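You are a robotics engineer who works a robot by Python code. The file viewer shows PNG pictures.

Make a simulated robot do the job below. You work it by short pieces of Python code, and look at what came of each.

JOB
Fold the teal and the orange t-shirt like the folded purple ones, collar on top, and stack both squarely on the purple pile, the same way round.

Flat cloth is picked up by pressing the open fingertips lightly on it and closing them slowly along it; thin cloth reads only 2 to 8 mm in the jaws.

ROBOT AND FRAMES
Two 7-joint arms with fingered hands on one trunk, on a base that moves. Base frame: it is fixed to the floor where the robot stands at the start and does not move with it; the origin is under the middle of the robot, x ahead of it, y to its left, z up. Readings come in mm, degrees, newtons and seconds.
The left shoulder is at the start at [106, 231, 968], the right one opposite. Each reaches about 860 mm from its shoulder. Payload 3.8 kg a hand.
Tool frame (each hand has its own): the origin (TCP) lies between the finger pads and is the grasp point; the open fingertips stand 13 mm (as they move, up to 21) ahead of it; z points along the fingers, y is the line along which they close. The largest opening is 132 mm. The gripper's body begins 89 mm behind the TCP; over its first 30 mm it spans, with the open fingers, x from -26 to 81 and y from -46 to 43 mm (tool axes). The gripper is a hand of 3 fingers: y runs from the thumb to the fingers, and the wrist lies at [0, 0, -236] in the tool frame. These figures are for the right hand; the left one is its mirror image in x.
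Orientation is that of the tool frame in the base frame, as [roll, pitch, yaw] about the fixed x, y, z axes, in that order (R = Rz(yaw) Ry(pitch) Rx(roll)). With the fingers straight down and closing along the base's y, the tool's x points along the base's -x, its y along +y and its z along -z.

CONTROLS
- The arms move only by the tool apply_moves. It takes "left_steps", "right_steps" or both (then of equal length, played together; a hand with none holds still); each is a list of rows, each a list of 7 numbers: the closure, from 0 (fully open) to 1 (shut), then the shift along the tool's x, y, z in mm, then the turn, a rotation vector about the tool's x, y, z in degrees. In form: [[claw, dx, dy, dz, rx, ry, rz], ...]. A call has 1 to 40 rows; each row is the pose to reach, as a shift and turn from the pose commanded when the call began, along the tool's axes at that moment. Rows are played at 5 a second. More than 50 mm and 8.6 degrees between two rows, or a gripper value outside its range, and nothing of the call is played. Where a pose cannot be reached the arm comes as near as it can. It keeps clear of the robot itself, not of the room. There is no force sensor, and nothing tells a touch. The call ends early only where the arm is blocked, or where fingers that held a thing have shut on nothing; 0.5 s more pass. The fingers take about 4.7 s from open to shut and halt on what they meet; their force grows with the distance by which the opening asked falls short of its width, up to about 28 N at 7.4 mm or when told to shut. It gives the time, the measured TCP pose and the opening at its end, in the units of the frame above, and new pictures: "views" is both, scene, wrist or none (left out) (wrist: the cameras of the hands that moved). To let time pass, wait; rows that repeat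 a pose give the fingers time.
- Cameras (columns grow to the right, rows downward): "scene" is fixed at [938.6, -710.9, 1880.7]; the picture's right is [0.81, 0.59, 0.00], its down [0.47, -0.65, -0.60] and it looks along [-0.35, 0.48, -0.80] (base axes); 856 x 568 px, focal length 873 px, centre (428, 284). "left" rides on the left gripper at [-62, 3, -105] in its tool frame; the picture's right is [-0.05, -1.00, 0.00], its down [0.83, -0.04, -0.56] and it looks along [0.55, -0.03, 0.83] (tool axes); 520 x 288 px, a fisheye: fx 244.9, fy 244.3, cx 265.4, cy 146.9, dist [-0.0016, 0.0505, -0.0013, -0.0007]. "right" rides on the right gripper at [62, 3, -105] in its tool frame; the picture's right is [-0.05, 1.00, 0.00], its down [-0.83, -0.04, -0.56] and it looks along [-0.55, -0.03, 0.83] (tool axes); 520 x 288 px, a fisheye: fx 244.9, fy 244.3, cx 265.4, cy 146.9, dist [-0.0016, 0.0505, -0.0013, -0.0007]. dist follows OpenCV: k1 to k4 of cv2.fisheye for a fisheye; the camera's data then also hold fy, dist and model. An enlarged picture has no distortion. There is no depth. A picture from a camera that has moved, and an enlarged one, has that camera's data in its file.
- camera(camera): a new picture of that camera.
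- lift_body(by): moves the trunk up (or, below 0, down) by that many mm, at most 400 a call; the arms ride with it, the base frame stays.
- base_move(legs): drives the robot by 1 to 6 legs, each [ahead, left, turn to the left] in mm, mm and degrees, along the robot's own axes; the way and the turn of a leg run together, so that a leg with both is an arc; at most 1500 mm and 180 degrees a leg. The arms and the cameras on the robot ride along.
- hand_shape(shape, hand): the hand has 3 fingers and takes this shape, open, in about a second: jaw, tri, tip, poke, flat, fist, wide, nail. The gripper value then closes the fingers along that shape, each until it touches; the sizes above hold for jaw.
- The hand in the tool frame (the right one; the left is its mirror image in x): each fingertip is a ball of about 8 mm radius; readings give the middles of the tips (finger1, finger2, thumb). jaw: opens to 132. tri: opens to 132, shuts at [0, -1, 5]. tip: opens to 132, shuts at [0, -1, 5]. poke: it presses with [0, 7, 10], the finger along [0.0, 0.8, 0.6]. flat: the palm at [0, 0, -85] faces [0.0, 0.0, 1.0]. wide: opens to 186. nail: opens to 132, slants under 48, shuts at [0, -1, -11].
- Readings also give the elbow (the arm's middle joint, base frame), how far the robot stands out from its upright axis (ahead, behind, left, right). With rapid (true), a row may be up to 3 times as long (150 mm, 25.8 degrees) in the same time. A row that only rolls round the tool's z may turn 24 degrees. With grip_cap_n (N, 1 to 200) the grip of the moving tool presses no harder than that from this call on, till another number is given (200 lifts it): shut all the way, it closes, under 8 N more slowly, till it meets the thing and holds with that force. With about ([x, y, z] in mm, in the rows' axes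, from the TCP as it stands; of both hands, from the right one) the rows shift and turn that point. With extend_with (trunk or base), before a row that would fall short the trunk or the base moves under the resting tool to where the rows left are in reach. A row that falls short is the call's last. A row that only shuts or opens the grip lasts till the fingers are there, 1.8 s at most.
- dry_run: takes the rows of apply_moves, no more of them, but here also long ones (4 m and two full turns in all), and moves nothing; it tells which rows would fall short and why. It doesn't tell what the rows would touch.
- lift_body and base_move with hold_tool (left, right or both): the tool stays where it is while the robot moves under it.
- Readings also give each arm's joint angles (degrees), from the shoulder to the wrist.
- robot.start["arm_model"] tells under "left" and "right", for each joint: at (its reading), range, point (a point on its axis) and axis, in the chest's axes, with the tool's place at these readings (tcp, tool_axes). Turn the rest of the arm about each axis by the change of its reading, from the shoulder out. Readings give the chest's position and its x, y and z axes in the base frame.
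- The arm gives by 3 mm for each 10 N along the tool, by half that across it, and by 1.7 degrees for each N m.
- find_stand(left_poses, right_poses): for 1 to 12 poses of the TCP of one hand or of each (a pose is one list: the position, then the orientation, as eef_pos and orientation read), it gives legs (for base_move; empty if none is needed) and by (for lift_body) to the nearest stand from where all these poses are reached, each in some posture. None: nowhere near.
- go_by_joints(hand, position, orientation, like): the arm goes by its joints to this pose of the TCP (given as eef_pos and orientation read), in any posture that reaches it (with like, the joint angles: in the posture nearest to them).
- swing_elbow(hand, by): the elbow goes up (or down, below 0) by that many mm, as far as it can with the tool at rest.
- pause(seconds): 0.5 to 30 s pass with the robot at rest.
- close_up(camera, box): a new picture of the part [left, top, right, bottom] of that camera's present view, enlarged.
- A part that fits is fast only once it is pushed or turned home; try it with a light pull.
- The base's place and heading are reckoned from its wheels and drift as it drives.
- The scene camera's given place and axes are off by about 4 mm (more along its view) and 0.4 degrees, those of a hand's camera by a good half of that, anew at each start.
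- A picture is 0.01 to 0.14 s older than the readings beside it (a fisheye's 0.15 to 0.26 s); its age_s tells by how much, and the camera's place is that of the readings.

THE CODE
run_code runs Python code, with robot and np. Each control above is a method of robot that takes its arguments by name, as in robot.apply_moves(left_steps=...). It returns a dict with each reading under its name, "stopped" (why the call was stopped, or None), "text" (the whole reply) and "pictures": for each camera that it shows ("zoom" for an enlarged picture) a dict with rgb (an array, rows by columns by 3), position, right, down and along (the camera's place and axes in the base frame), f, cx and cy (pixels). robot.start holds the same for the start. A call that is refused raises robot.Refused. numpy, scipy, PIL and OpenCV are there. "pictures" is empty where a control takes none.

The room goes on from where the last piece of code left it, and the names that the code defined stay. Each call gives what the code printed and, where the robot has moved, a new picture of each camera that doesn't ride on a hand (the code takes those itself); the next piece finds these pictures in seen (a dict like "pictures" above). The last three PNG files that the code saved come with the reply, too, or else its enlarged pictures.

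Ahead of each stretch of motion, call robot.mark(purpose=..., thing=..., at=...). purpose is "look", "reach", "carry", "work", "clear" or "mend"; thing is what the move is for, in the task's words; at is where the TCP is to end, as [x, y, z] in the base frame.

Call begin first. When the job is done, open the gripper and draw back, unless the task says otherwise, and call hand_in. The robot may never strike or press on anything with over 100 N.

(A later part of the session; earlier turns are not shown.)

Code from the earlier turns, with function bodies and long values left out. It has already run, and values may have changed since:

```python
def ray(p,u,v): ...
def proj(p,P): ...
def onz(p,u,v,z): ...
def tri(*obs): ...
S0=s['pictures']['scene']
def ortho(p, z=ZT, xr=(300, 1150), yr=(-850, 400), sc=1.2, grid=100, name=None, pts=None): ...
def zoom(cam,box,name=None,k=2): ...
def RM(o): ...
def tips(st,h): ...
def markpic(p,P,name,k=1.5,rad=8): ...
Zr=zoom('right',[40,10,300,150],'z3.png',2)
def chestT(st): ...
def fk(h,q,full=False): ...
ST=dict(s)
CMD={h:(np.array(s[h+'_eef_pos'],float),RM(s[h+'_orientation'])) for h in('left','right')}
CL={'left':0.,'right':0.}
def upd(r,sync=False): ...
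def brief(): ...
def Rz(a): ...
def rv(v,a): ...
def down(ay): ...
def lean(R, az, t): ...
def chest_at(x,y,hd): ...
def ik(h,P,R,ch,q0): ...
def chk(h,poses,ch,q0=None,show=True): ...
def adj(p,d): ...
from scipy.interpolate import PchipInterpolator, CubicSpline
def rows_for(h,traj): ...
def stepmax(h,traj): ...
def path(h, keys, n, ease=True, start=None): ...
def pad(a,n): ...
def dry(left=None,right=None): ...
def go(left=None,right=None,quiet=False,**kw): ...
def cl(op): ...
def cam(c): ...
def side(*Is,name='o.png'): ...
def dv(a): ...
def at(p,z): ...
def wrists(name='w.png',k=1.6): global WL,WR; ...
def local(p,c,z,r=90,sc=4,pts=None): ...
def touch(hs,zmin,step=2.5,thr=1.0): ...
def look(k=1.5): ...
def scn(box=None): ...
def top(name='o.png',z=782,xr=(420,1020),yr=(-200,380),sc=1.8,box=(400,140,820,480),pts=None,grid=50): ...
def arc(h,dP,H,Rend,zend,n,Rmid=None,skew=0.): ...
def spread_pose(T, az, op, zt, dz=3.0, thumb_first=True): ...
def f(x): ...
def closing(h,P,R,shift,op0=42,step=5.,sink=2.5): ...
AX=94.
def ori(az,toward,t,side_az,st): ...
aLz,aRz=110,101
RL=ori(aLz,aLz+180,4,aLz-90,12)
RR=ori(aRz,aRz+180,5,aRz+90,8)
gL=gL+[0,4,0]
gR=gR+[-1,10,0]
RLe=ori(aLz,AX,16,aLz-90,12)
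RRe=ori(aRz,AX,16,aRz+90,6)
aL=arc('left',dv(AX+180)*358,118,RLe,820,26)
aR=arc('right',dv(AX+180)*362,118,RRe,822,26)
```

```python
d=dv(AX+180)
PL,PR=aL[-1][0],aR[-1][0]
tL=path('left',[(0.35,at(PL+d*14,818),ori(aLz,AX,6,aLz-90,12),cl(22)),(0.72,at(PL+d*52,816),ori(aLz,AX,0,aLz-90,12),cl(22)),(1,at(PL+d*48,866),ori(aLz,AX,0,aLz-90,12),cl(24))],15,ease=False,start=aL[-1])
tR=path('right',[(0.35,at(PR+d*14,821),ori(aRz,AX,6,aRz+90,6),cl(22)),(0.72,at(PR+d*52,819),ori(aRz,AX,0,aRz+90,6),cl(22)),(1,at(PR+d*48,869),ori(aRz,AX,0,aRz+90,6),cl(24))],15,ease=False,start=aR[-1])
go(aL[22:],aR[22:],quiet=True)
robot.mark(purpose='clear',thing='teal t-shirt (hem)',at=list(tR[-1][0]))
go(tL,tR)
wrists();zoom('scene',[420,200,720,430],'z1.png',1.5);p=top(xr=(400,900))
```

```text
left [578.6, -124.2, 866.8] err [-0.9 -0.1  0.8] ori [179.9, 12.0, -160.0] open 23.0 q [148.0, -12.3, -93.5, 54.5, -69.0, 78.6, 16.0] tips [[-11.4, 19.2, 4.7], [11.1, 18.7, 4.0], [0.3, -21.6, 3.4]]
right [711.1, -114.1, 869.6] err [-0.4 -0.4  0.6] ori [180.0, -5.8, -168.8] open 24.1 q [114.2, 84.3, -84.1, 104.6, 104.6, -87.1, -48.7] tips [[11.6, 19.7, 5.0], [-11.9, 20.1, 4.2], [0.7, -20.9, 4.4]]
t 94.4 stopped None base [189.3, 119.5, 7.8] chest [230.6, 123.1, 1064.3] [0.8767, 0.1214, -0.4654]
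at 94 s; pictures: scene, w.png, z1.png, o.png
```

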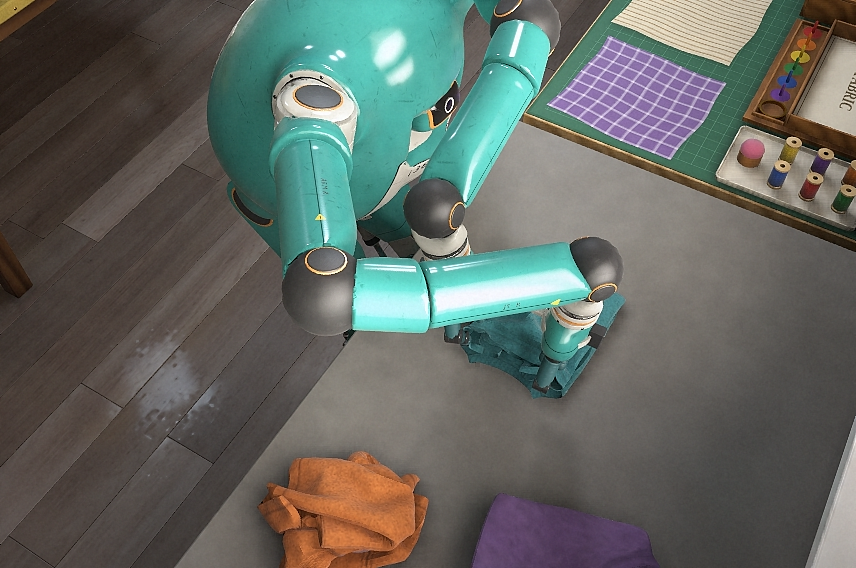

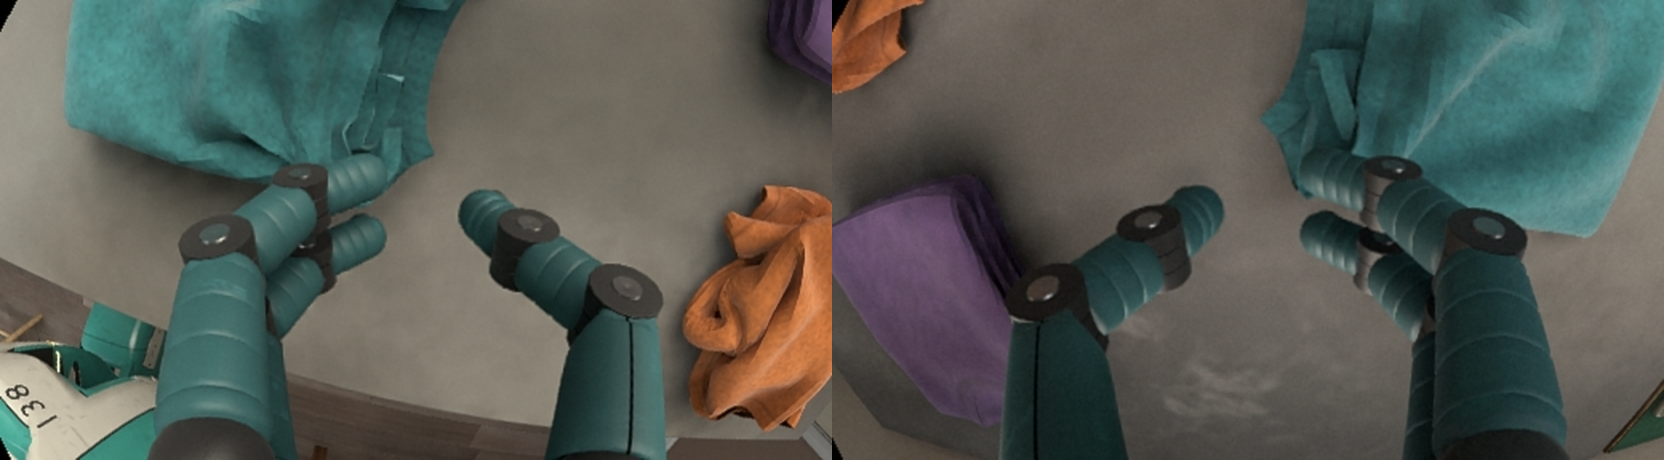

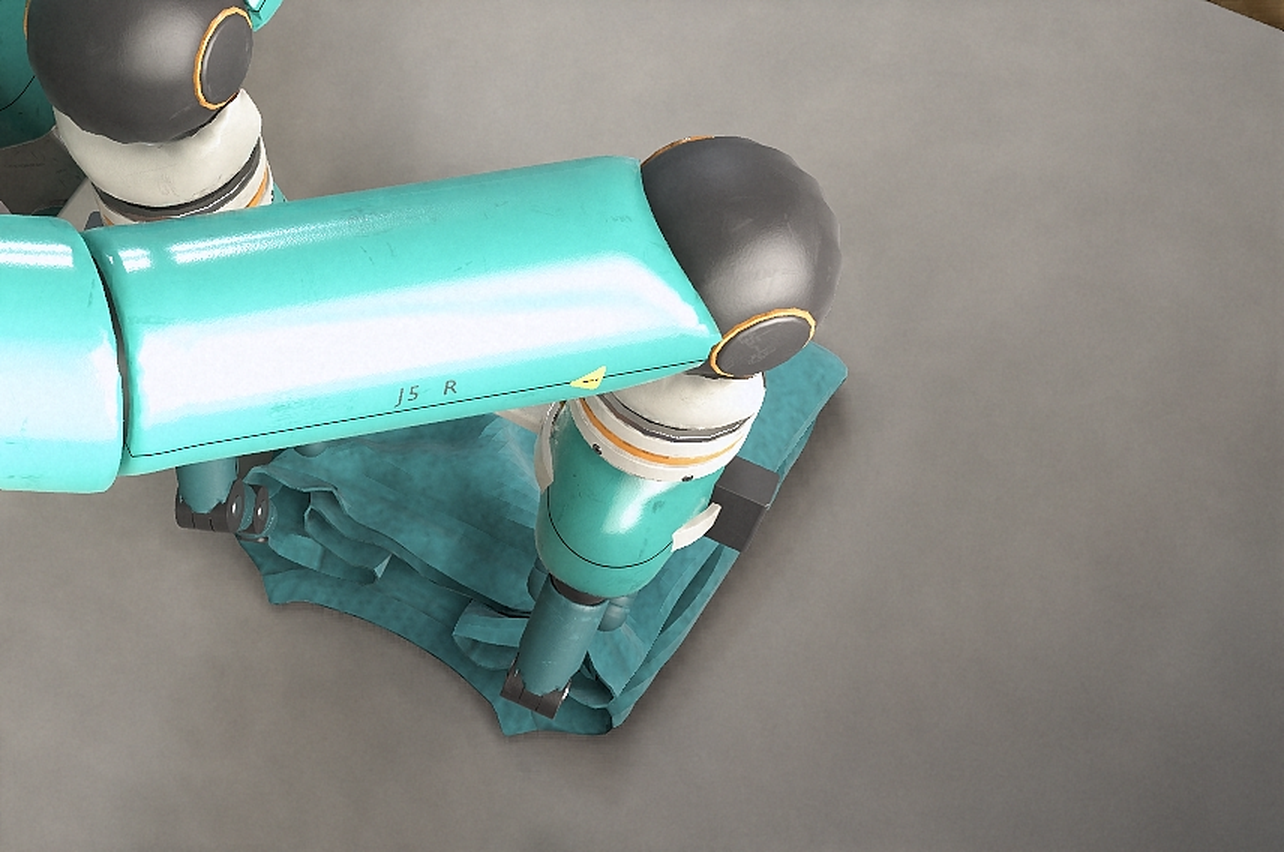

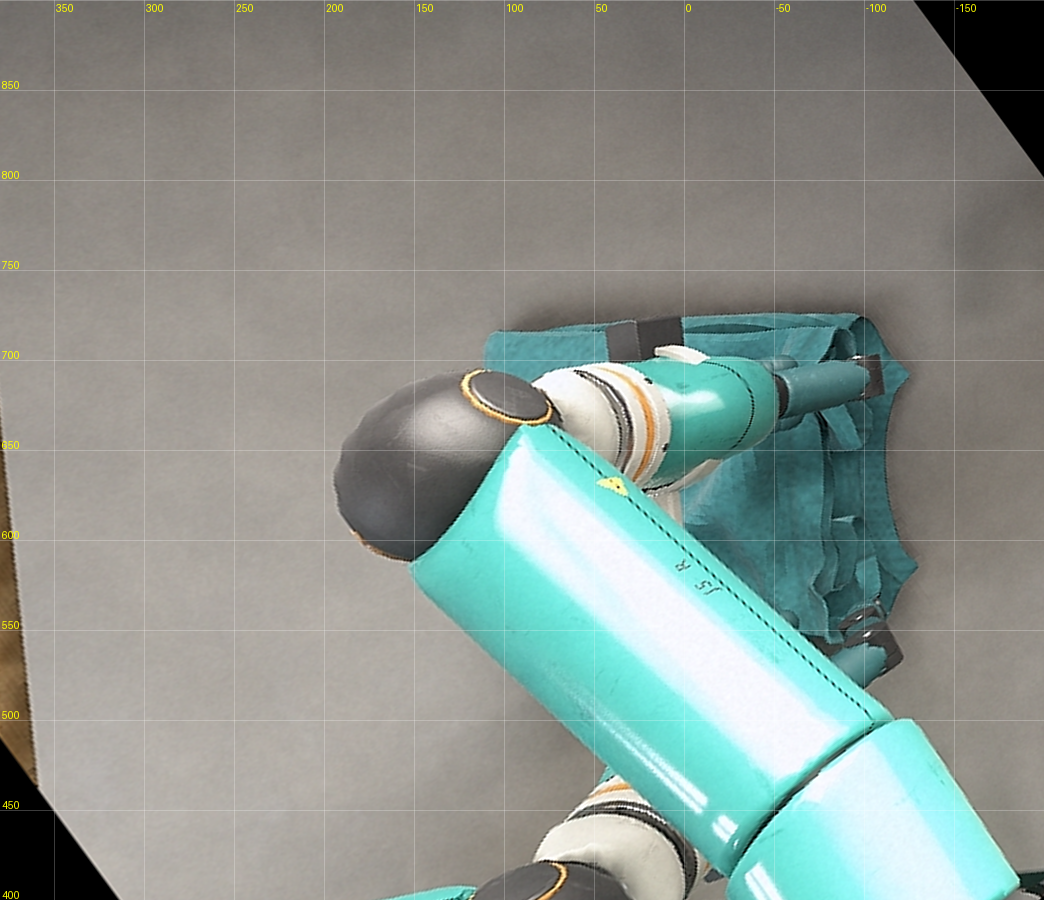

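```python
zb=zoom('right',[155,30,375,250]);Pt,Rt=np.array(ST['right_eef_pos']),RM(ST['right_orientation'])
def intool(p,u,v,x):
    o,d=ray(p,u,v);o=Rt.T@(o-Pt);d=Rt.T@d;return (o+d*(x-o[0])/d[0]).round(1)
print('op7 f distal',intool(zb,592/1.5,283/1.5,21),'f mid',intool(zb,790/1.5,385/1.5,22),'t distal',intool(zb,283/1.5,393/1.5,10),'t mid',intool(zb,32/1.5,515/1.5,11))
for nm,(u,v,x) in dict(f_d=(1390,167,21),f_m=(1489,228,22),t_d=(1148,218,10),t_m=(1046,291,11)).items(): print('op24',nm,intool(WR,(u-832)/1.6,v/1.6,x))
for nm,(u,v,x) in dict(f_d=(1421,167,21),f_m=(1516,232,22),t_d=(1124,221,10),t_m=(1022,293,11)).items(): print('op42',nm,intool(WR,(u-832)/1.6,v/1.6,x))
Pr=zoom('right',[0,90,160,280],'z1.png',1.8);Ol=zoom('left',[390,100,520,280],'z2.png',1.8);Ps=zoom('scene',[460,470,680,568])
ortho(Pr,815,(700,1040),(-480,-170),3,grid=20,name='o.png')
```

```text
op7 f distal [ 21.   27.6 -13.5] f mid [ 22.   40.5 -41.9] t distal [ 10.  -13.8 -19.7] t mid [ 11.  -37.7 -44. ]
op24 f_d [ 21.   36.2 -13.8]
op24 f_m [ 22.   48.3 -45.7]
op24 t_d [ 10.  -28.7 -16.1]
op24 t_m [ 11.  -45.8 -46.9]
op42 f_d [ 21.   45.1 -13.9]
op42 f_m [ 22.   54.  -47.6]
op42 t_d [ 10.  -35.5 -17. ]
op42 t_m [ 11.  -52.1 -47.6]
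at 94 s; pictures: z1.png, z2.png, o.png
```

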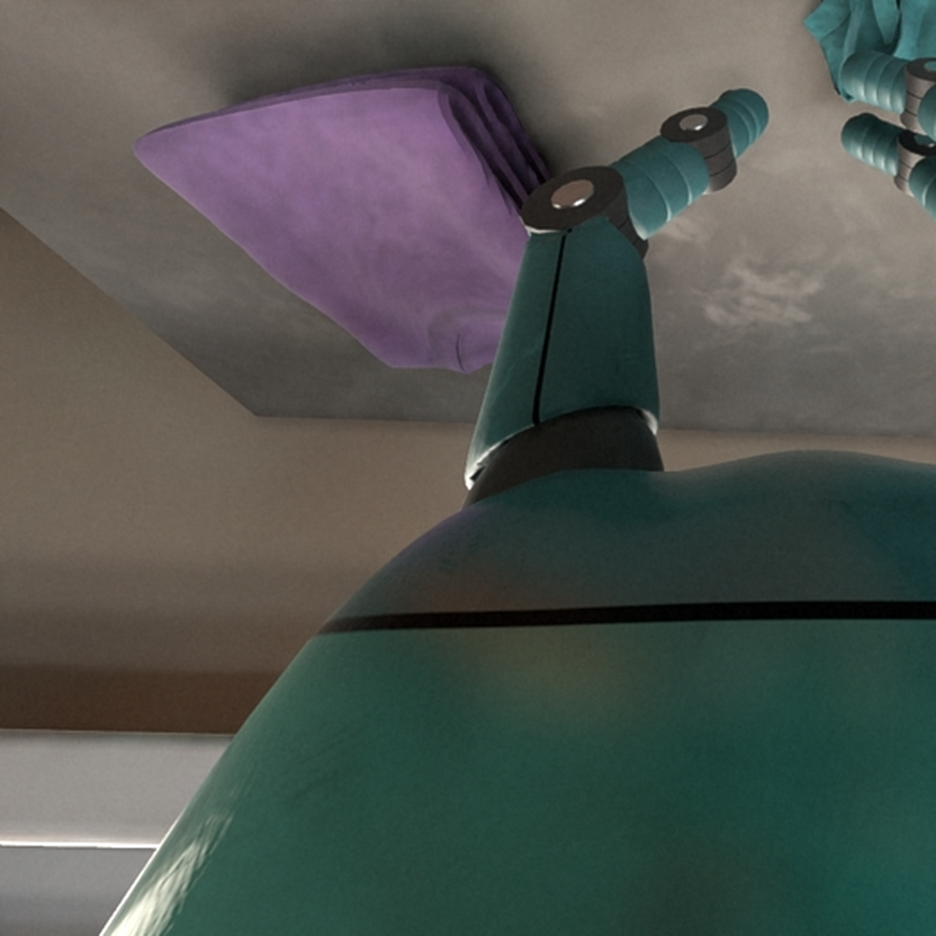

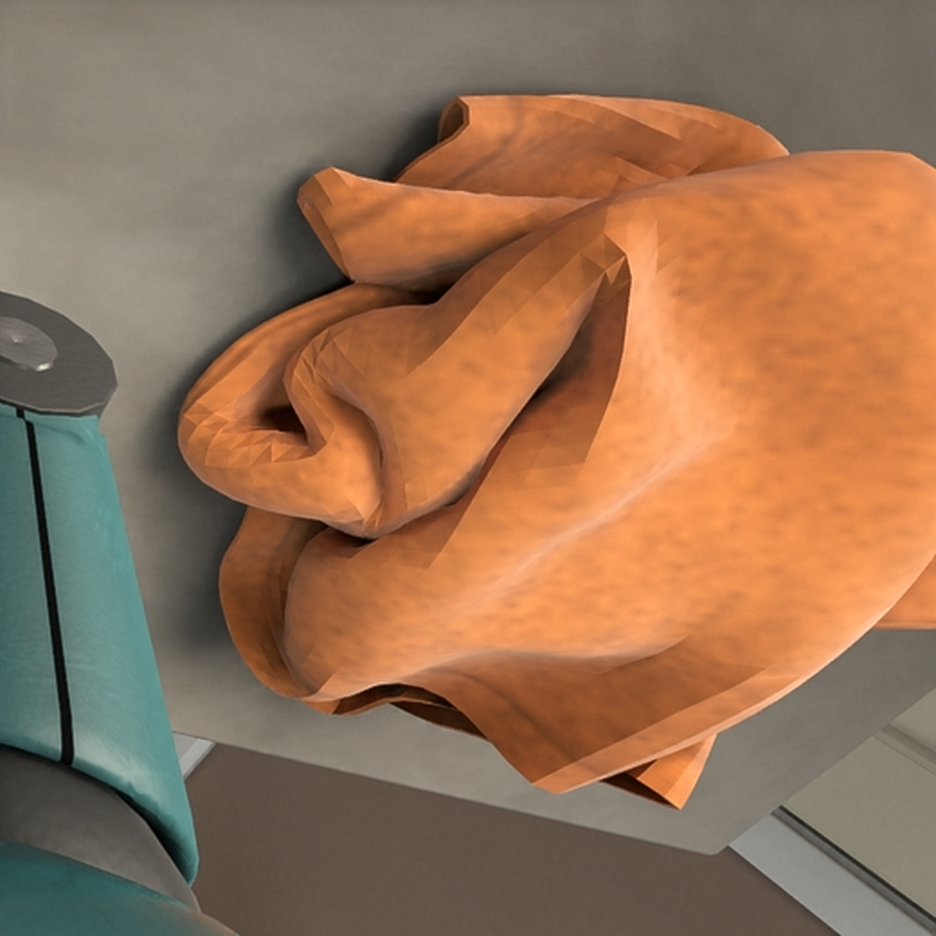

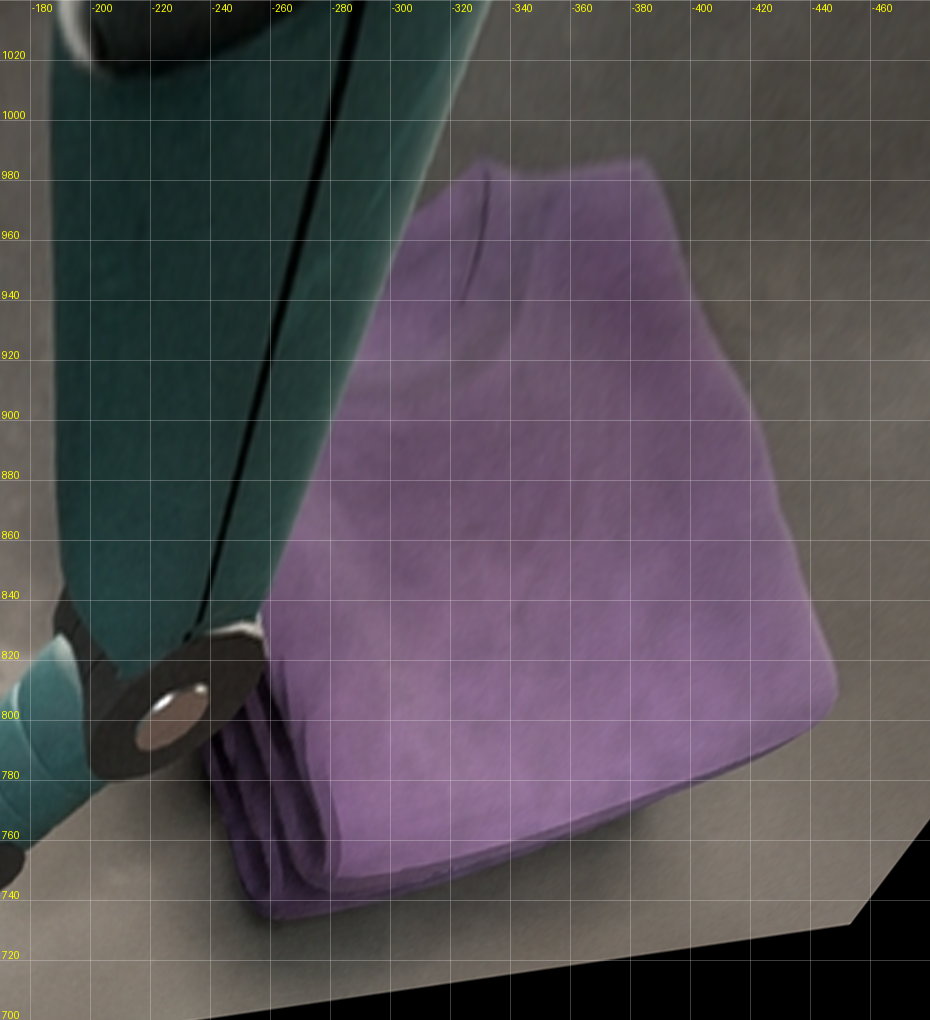

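```python
def tipose(T,az,op,zf,dz,side_az,st):
    # thumb ball at T (xy), dz above the fingers' mean height zf; fingers lie toward az
    half=op/2+8.4;ln=np.degrees(np.arcsin((dz-1.)/(2*half)))
    R=lean(lean(down(az),az+180,ln),side_az,st);P=at(T,zf+dz)-R@np.array([0,-half,4.]);return (P,R,cl(op))
aLz=aRz=99
TL=np.array([559,50,0.]);TR=np.array([700,60,0.])
pL=tipose(TL,aLz,45,790.3,14,aLz-90,8);pR=tipose(TR,aRz,45,792.7,14,aRz+90,6)
print(pL[0],pR[0],'cam corners',(pL[0]+pL[1]@[-81,3,-92]).round(),(pR[0]+pR[1]@[81,3,-92]).round())
tL=path('left',[(0.6,pL[0]+[8,-60,75],ori(aLz,aLz+180,8,aLz-90,10),cl(42)),(1,pL[0]+[0,3,35],pL[1],cl(45))],13)
tR=path('right',[(0.6,pR[0]+[6,-60,75],ori(aRz,aRz+180,8,aRz+90,6),cl(42)),(1,pR[0]+[0,3,35],pR[1],cl(45))],13)
dry(tL,tR)
robot.mark(purpose='reach',thing='folded teal t-shirt (its fold)',at=list(pR[0]))
go(tL,tR)
wrists();side(local(WL,pL[0]+[0,-30,0],795,110,3.3,pts=tips(ST,'left')),local(WR,pR[0]+[0,-30,0],798,110,3.3,pts=tips(ST,'right')));zoom('scene',[420,200,720,430],'z1.png',1.5)
```

```text
[554.4986567   80.72413181 801.73570026] [694.87536082  90.62541144 804.12468498] cam corners [618. 113. 901.] [621. 101. 901.]
L (np.float64(21.5), np.float64(2.3))
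R (np.float64(21.4), np.float64(1.3))
every row is in reach
left fingertips at the last pose, as now bent (base frame): [[564.0, 103.0, 830.0], [541.0, 100.0, 826.0], [557.0, 62.0, 837.0]]
right fingertips at the last pose, as now bent (base frame): [[679.0, 110.0, 832.0], [702.0, 114.0, 829.0], [698.0, 72.0, 840.0]]
left [554.4, 83.3, 836.5] err [-0.1 -0.4 -0.2] ori [-167.8, 8.2, -171.0] open 42.8 q [142.0, 33.8, -101.9, 121.3, -91.3, 52.0, 28.2] tips [[-11.9, 29.8, 6.1], [12.0, 30.2, 5.6], [0.1, -30.8, 3.8]]
right [694.5, 93.5, 839.6] err [-0.4 -0.1  0.5] ori [-167.9, -5.8, -170.9] open 44.2 q [122.1, 46.2, -88.7, 92.8, 100.9, -92.4, -20.4] tips [[12.1, 30.1, 4.6], [-12.1, 29.9, 5.9], [-0.4, -30.8, 4.1]]
t 97.4 stopped None base [189.3, 119.5, 7.8] chest [231.1, 123.1, 1062.2] [0.8752, 0.1212, -0.4684]
at 97 s; pictures: scene, w.png, o.png, z1.png
```

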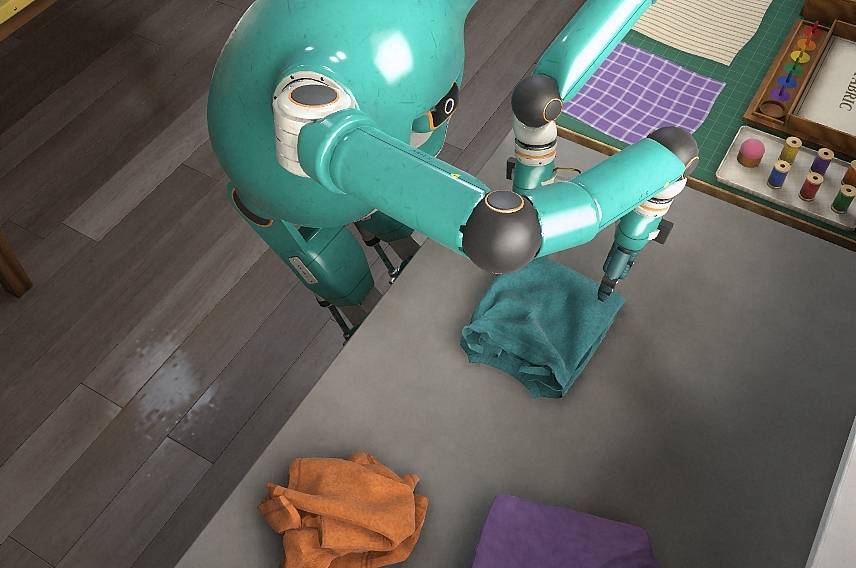

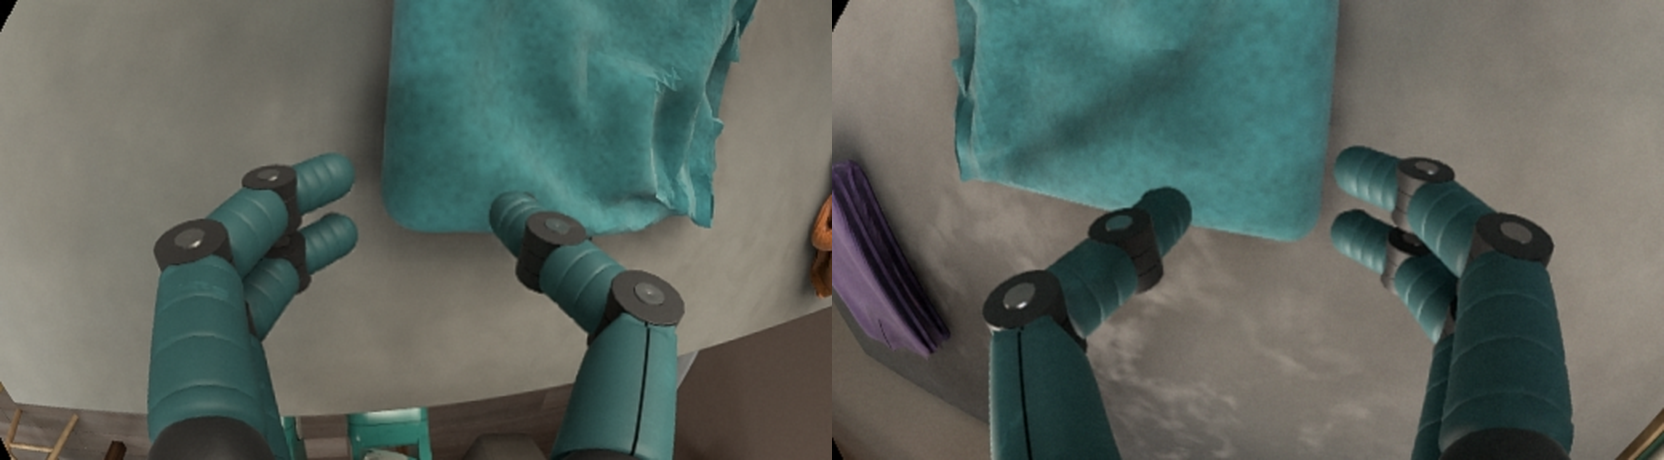

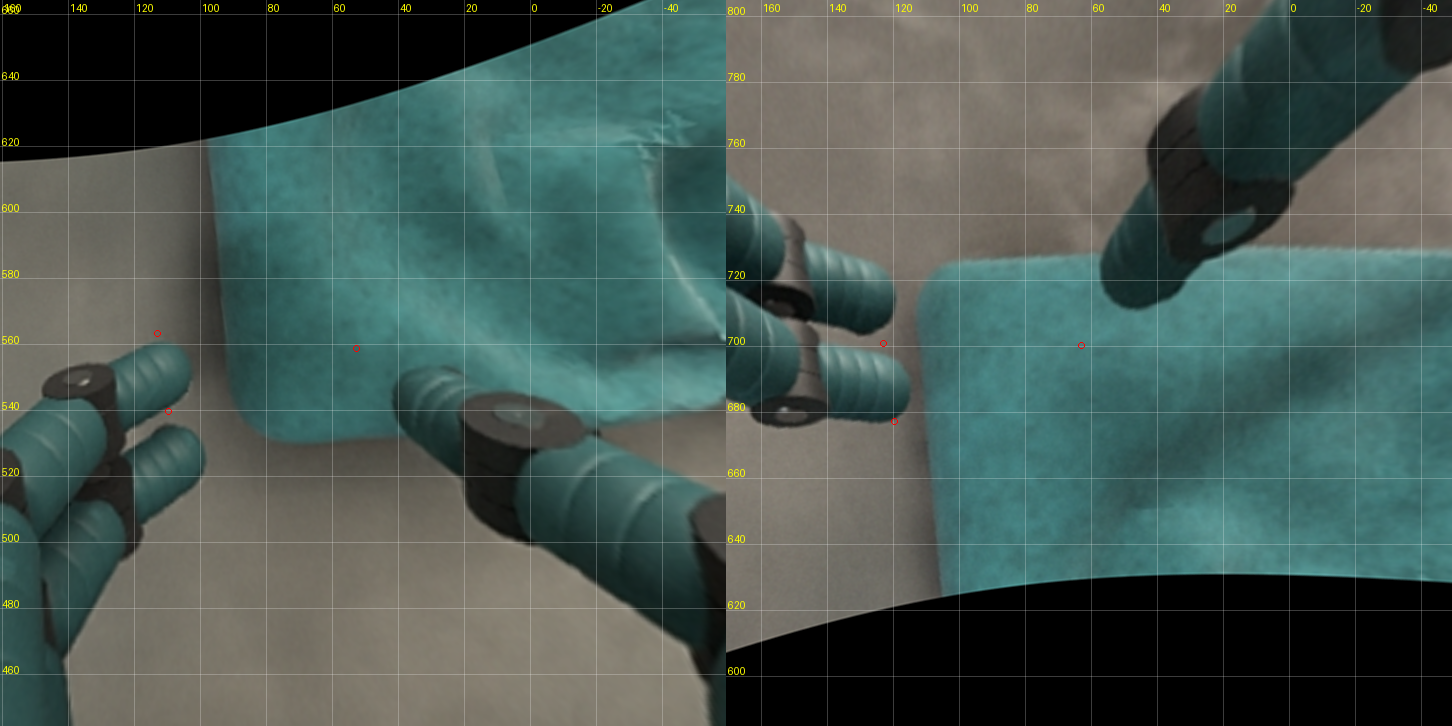

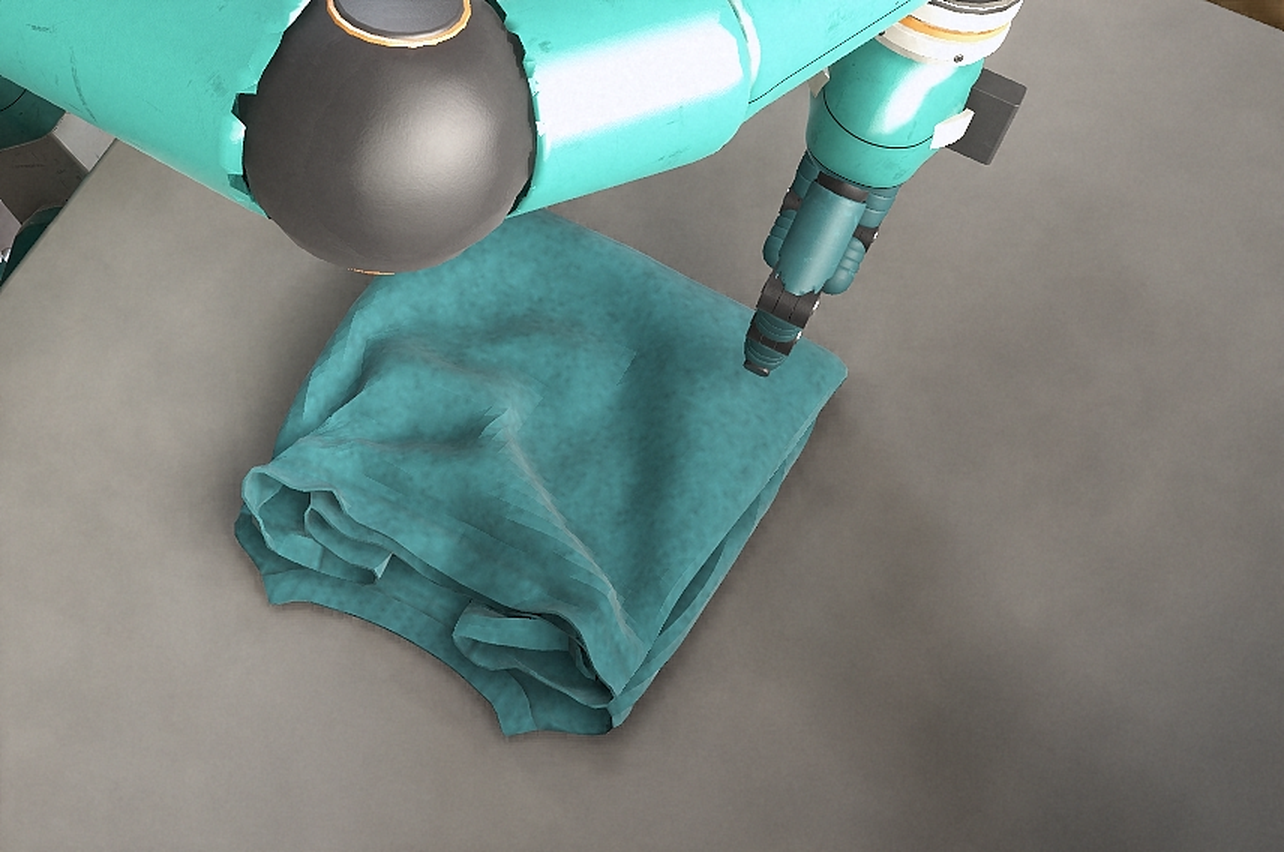

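```python
TL=np.array([561,45,0.]);TR=np.array([702,64,0.])
pL=tipose(TL,aLz,45,788.3,15,aLz-90,8);pR=tipose(TR,aRz,45,790.7,15,aRz+90,6)
go(path('left',[(1,)+pL],5),path('right',[(1,)+pR],5))
print(tips(ST,'left').round(1),tips(ST,'right').round(1));look()
```

```text
left [555.8, 75.9, 801.4] err [-0.8  0.2  1.2] ori [-167.3, 7.9, -171.0] open 43.3 q [138.4, 30.2, -104.8, 119.3, -97.3, 49.6, 31.4] tips [[-11.9, 29.8, 6.1], [12.5, 30.2, 4.9], [0.1, -30.8, 3.8]]
right [696.0, 95.7, 804.2] err [-0.8  1.1  1.6] ori [-167.1, -5.9, -170.8] open 44.2 q [118.7, 43.8, -90.2, 91.1, 97.7, -90.1, -20.3] tips [[12.1, 30.1, 4.6], [-12.2, 29.2, 5.2], [-0.1, -31.6, 4.6]]
t 98.9 stopped None base [189.3, 119.5, 7.8] chest [230.1, 123.4, 1063.8] [0.8766, 0.1213, -0.4657]
[[564.8 105.4 790.7]
 [540.7 102.2 788.4]
 [560.1  45.3 804.4]] [[678.5 121.5 794.3]
 [702.4 124.4 791.4]
 [701.4  64.3 806.7]]
at 99 s; pictures: scene, w.png
```

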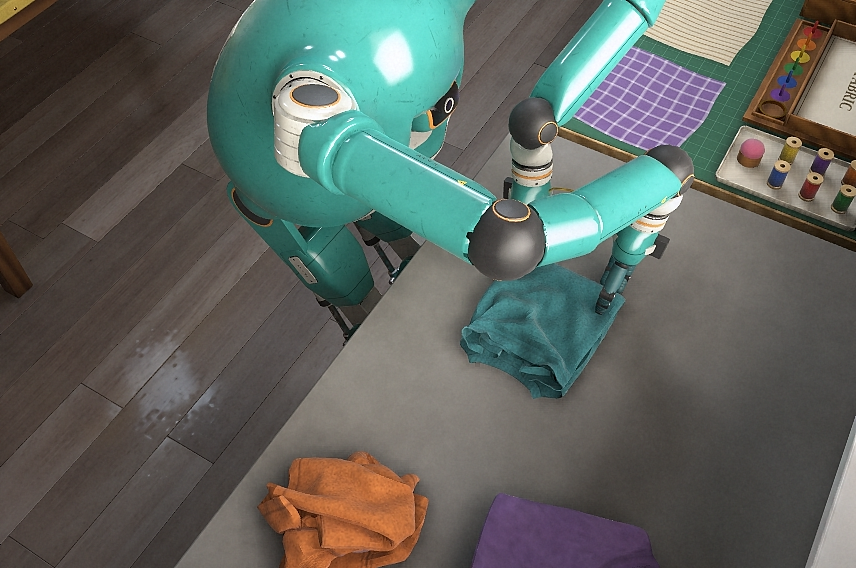

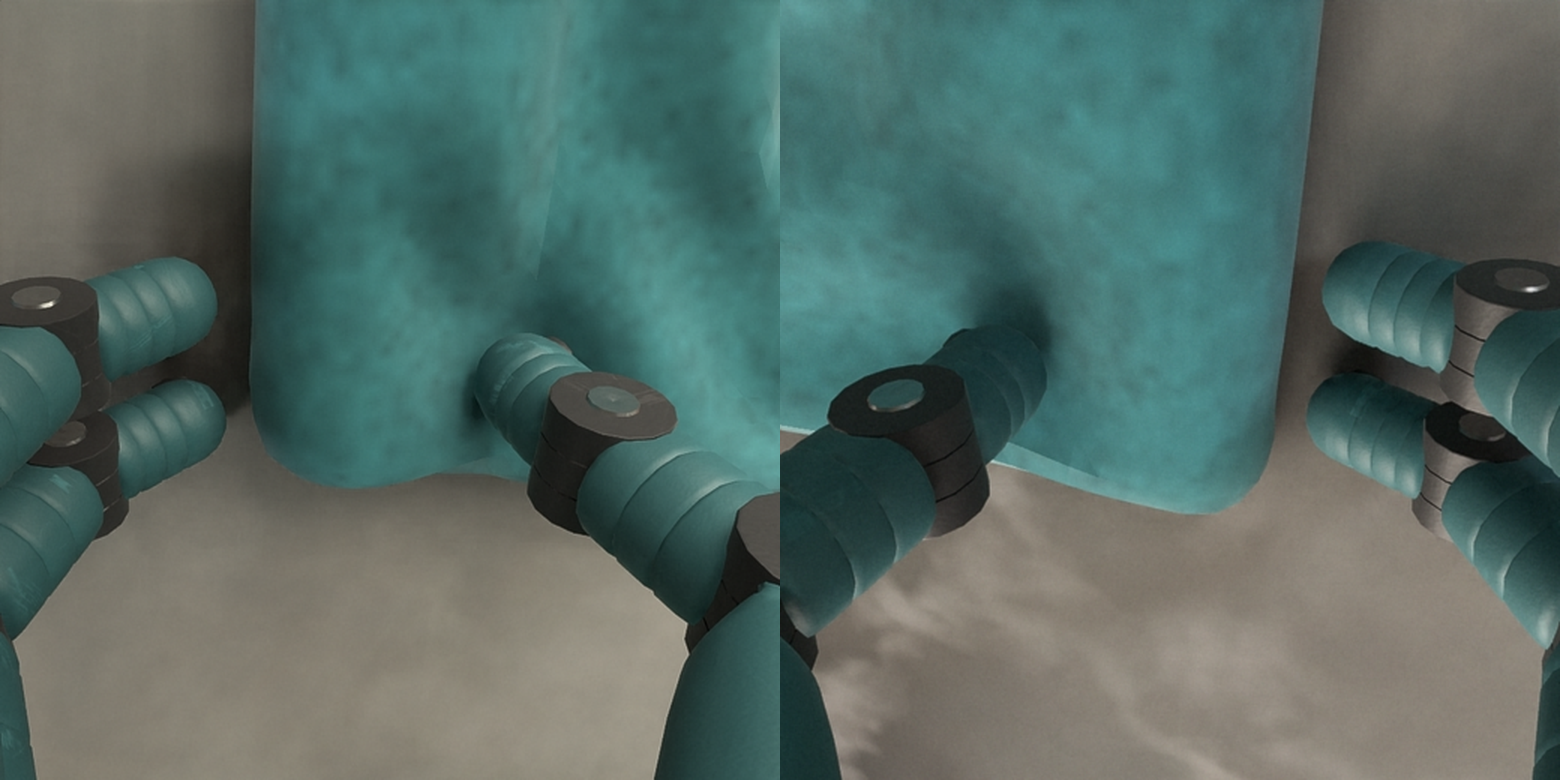

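```python
def scoop(T,az,zf,side_az,st,op0=45,dz0=15,dz1=14):
    ops=list(np.arange(op0-5,14.9,-5));out=[]
    for o in ops:
        f=(op0-o)/(op0-15.);out.append(tipose(T,az,o,zf-1.*f,dz0+(dz1-dz0)*f,side_az,st))
    return out+[(out[-1][0],out[-1][1],1.)]*4
go(scoop(TL,aLz,788.3,aLz-90,8),scoop(TR,aRz,790.7,aRz+90,6))
print(tips(ST,'left').round(1),tips(ST,'right').round(1));look();zoom('scene',[440,220,700,420],'z1.png',1.5)
```

```text
left [558.1, 60.7, 799.1] err [-0.8 -0.3  0.6] ori [-155.8, 7.9, -171.0] open 9.9 q [132.7, 34.8, -104.1, 123.4, -112.6, 43.1, 38.1] tips [[-11.7, 10.2, 3.7], [11.6, 10.5, 4.3], [-0.5, -9.2, 1.7]]
right [698.7, 80.5, 801.8] err [-0.5  0.6  0.9] ori [-156.1, -5.9, -170.9] open 12.6 q [120.4, 38.7, -94.2, 87.6, 95.8, -97.1, -19.3] tips [[11.9, 10.4, 2.8], [-12.3, 10.1, 3.7], [0.7, -9.8, 1.0]]
t 101.8 stopped None base [189.3, 119.5, 7.8] chest [230.4, 123.2, 1063.7] [0.8763, 0.1213, -0.4662]
[[569.4  70.4 793.2]
 [546.6  66.8 789.4]
 [559.7  51.8 801.4]] [[685.   86.8 796.3]
 [708.8  90.  793.1]
 [699.8  71.2 804.9]]
at 102 s; pictures: scene, w.png, z1.png
```

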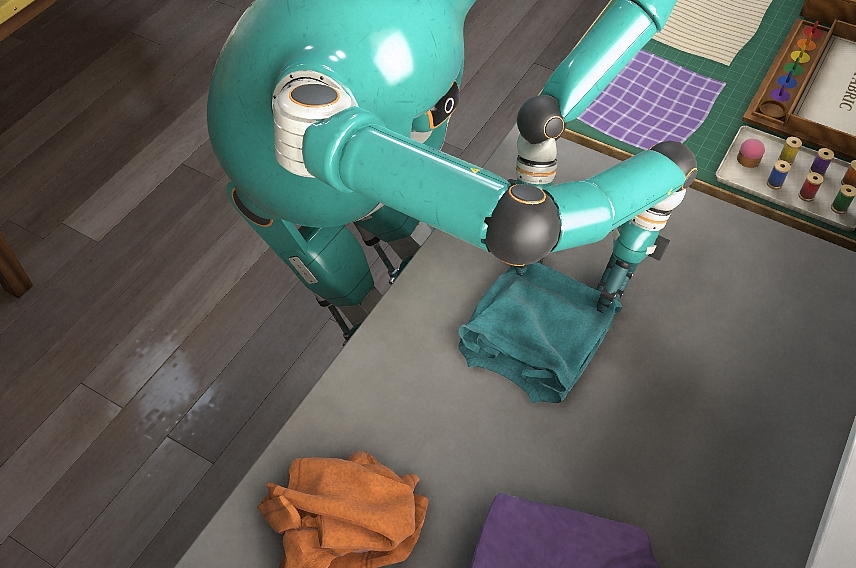

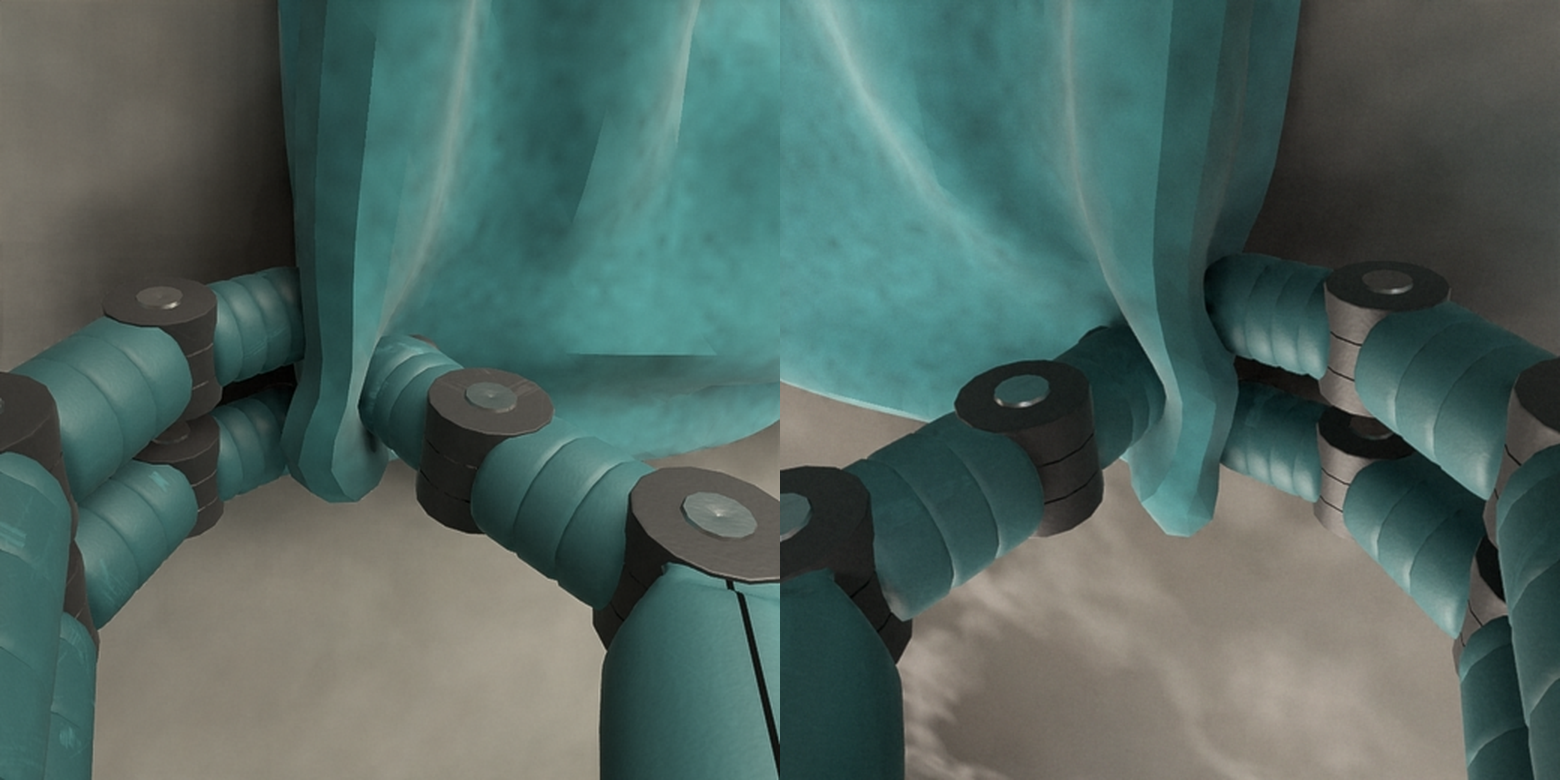

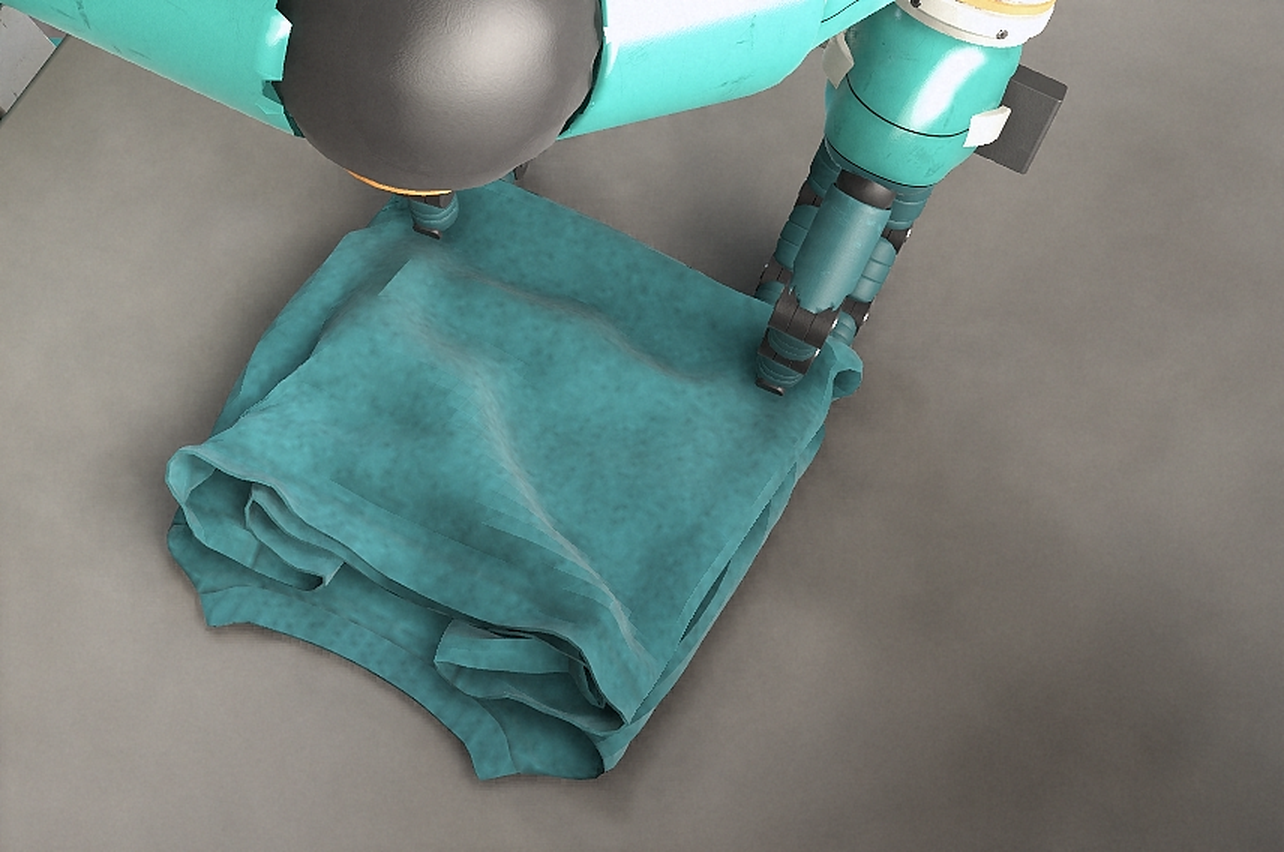

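```python
def bar_init(az):
    global BAR
    M=(CMD['left'][0]+CMD['right'][0])/2
    BAR=dict(az=az,off={h:CMD[h][0]-M for h in CMD},R={h:CMD[h][1].copy() for h in CMD});return M
def bar_pose(M,yaw,pitch,spread=0.):
    # pitch>0 swings the fingers toward the bar's az; yaw about z
    ax=np.cross([0,0,-1.],dv(BAR['az']));o={}
    for h in('left','right'):
        off=BAR['off'][h];off=off*(1+spread/2/np.linalg.norm(off))
        o[h]=(np.array(M,float)+Rz(yaw)@off,Rz(yaw)@rv(ax,pitch+1e-9)@BAR['R'][h])
    return o
def bar_path(cur,keys,n,ease=True):
    # cur/keys: (t,M,yaw,pitch,closure)
    K=[(0,)+tuple(cur)]+list(keys);T=[k[0] for k in K];V=np.array([np.r_[k[1],k[2],k[3]] for k in K],float)
    t=np.arange(1,n+1)/n;te=np.clip(0.5*t+0.5*(3*t**2-2*t**3) if ease else t,0,1)
    VV=PchipInterpolator(T,V)(te);cc=np.interp(t,T,[k[4] for k in K]);L=[];R=[]
    for v,c in zip(VV,cc):
        o=bar_pose(v[:3],v[3],v[4]);L.append(o['left']+(c,));R.append(o['right']+(c,))
    return L,R
M0=bar_init(95);print(M0)
cur=(M0,0,0,1);nxt=(np.array([690,90,1100.]),-74,44,1)
tL,tR=bar_path(cur,[(0.5,np.array([635,0,985.]),-8,18,1),(1,)+nxt],28)
dry(tL,tR)
ch2=chest_at(222,-380,10)
for hh in('left','right'):
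    chk(hh,[bar_pose(M,-76,pt)[hh] for M,pt in[((723,-370,1100),44),((940,-308,1050),60),((880,-330,950),62),((795,-358,845),62)]],ch2)
```

```text
[629.02297632  70.45484458 799.67215757]
L (np.float64(19.0), np.float64(6.3))
R (np.float64(16.3), np.float64(6.3))
every row is in reach
left fingertips at the last pose, as now bent (base frame): [[675.0, 147.0, 1101.0], [669.0, 170.0, 1097.0], [654.0, 151.0, 1094.0]]
right fingertips at the last pose, as now bent (base frame): [[722.0, 40.0, 1102.0], [733.0, 19.0, 1101.0], [710.0, 21.0, 1097.0]]
left [ 697. -304. 1099.] e 0.0 [148.  50. -76. 100. -76.  90. -88.] elb [ 512.  -19. 1259.]
left [ 914. -242. 1049.] e 0.0 [ 137.   42.  -85.   71.  -98.   73. -111.] elb [ 557.  -48. 1200.]
left [ 854. -264.  949.] e 0.0 [ 130.   46.  -88.   96. -113.   72.  -89.] elb [ 559.  -18. 1164.]
left [ 769. -292.  844.] e 0.0 [ 122.   42.  -93.  113. -128.   77.  -66.] elb [ 572.  -23. 1116.]
right [ 749. -436. 1101.] e 0.0 [141.  73. -74. 104. 107. -93.  50.] elb [ 596. -745. 1224.]
right [ 966. -374. 1051.] e 0.0 [130.  55. -78.  70.  87. -71.  30.] elb [ 653. -655. 1175.]
right [ 906. -396.  951.] e 0.0 [118.  66. -77.  98.  73. -64.  49.] elb [ 642. -725. 1132.]
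right [ 821. -424.  846.] e 0.0 [104.  72. -78. 121.  54. -63.  68.] elb [ 623. -772. 1085.]
at 102 s; pictures: scene
```

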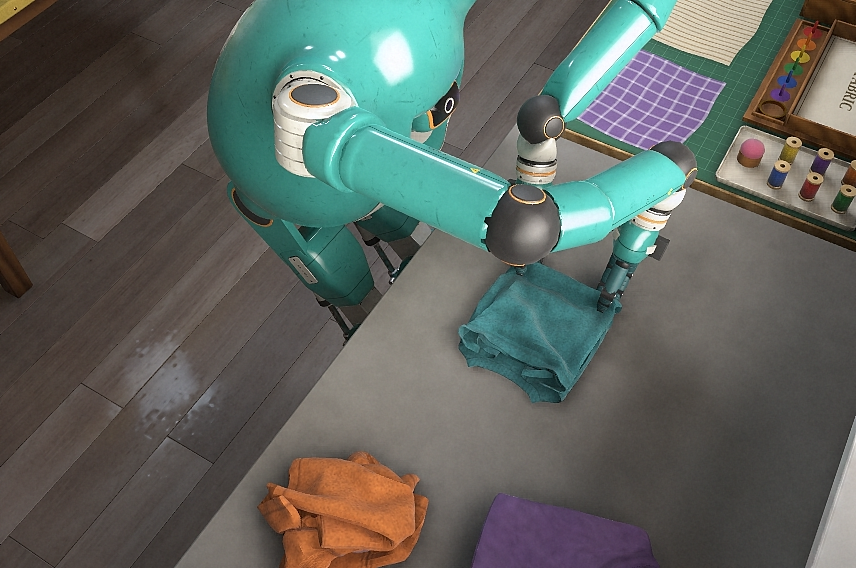

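```python
robot.mark(purpose='carry',thing='folded teal t-shirt to the purple pile',at=[821,-424,846])
go(tL,tR);cur=nxt
wrists();zoom('scene',[480,60,820,330],'z1.png',1.6)
# room to the right of the table, from the first pictures
print('door foot',onz(Zr,55/2,455/2,0).round(),onz(Zr,270/2,720/2,0).round(),'table leg foot',onz(Zr,655/2,535/2,0).round(),'table corner',onz(Zr,172/2,752/2,779).round(),'stool leg',onz(S0,25,293,0).round())
```

```text
left [661.5, 154.9, 1098.9] err [-0.1  0.1  0.1] ori [159.4, 8.4, 108.3] open 9.0 q [150.0, 46.4, -77.9, 97.9, -75.6, 90.6, -82.4] tips [[-11.6, 11.6, 4.7], [11.6, 10.5, 4.3], [-0.2, -8.1, 1.3]]
right [717.7, 25.7, 1101.8] err [-0.7  0.5  0.6] ori [160.3, -1.7, 118.0] open 11.1 q [145.1, 76.7, -80.7, 103.7, 110.4, -88.9, 41.2] tips [[11.6, 11.1, 3.3], [-13.0, 10.7, 4.2], [0.0, -7.8, 1.5]]
t 107.9 stopped None base [189.3, 119.5, 7.8] chest [230.8, 123.2, 1063.1] [0.8759, 0.1213, -0.4671]
door foot [  334. -1542.     0.] [  801. -1484.     0.] table leg foot [ 498. -635.    0.] table corner [ 467. -681.  779.] stool leg [-742. -241.   -0.]
at 109 s; pictures: scene, w.png, z1.png
```

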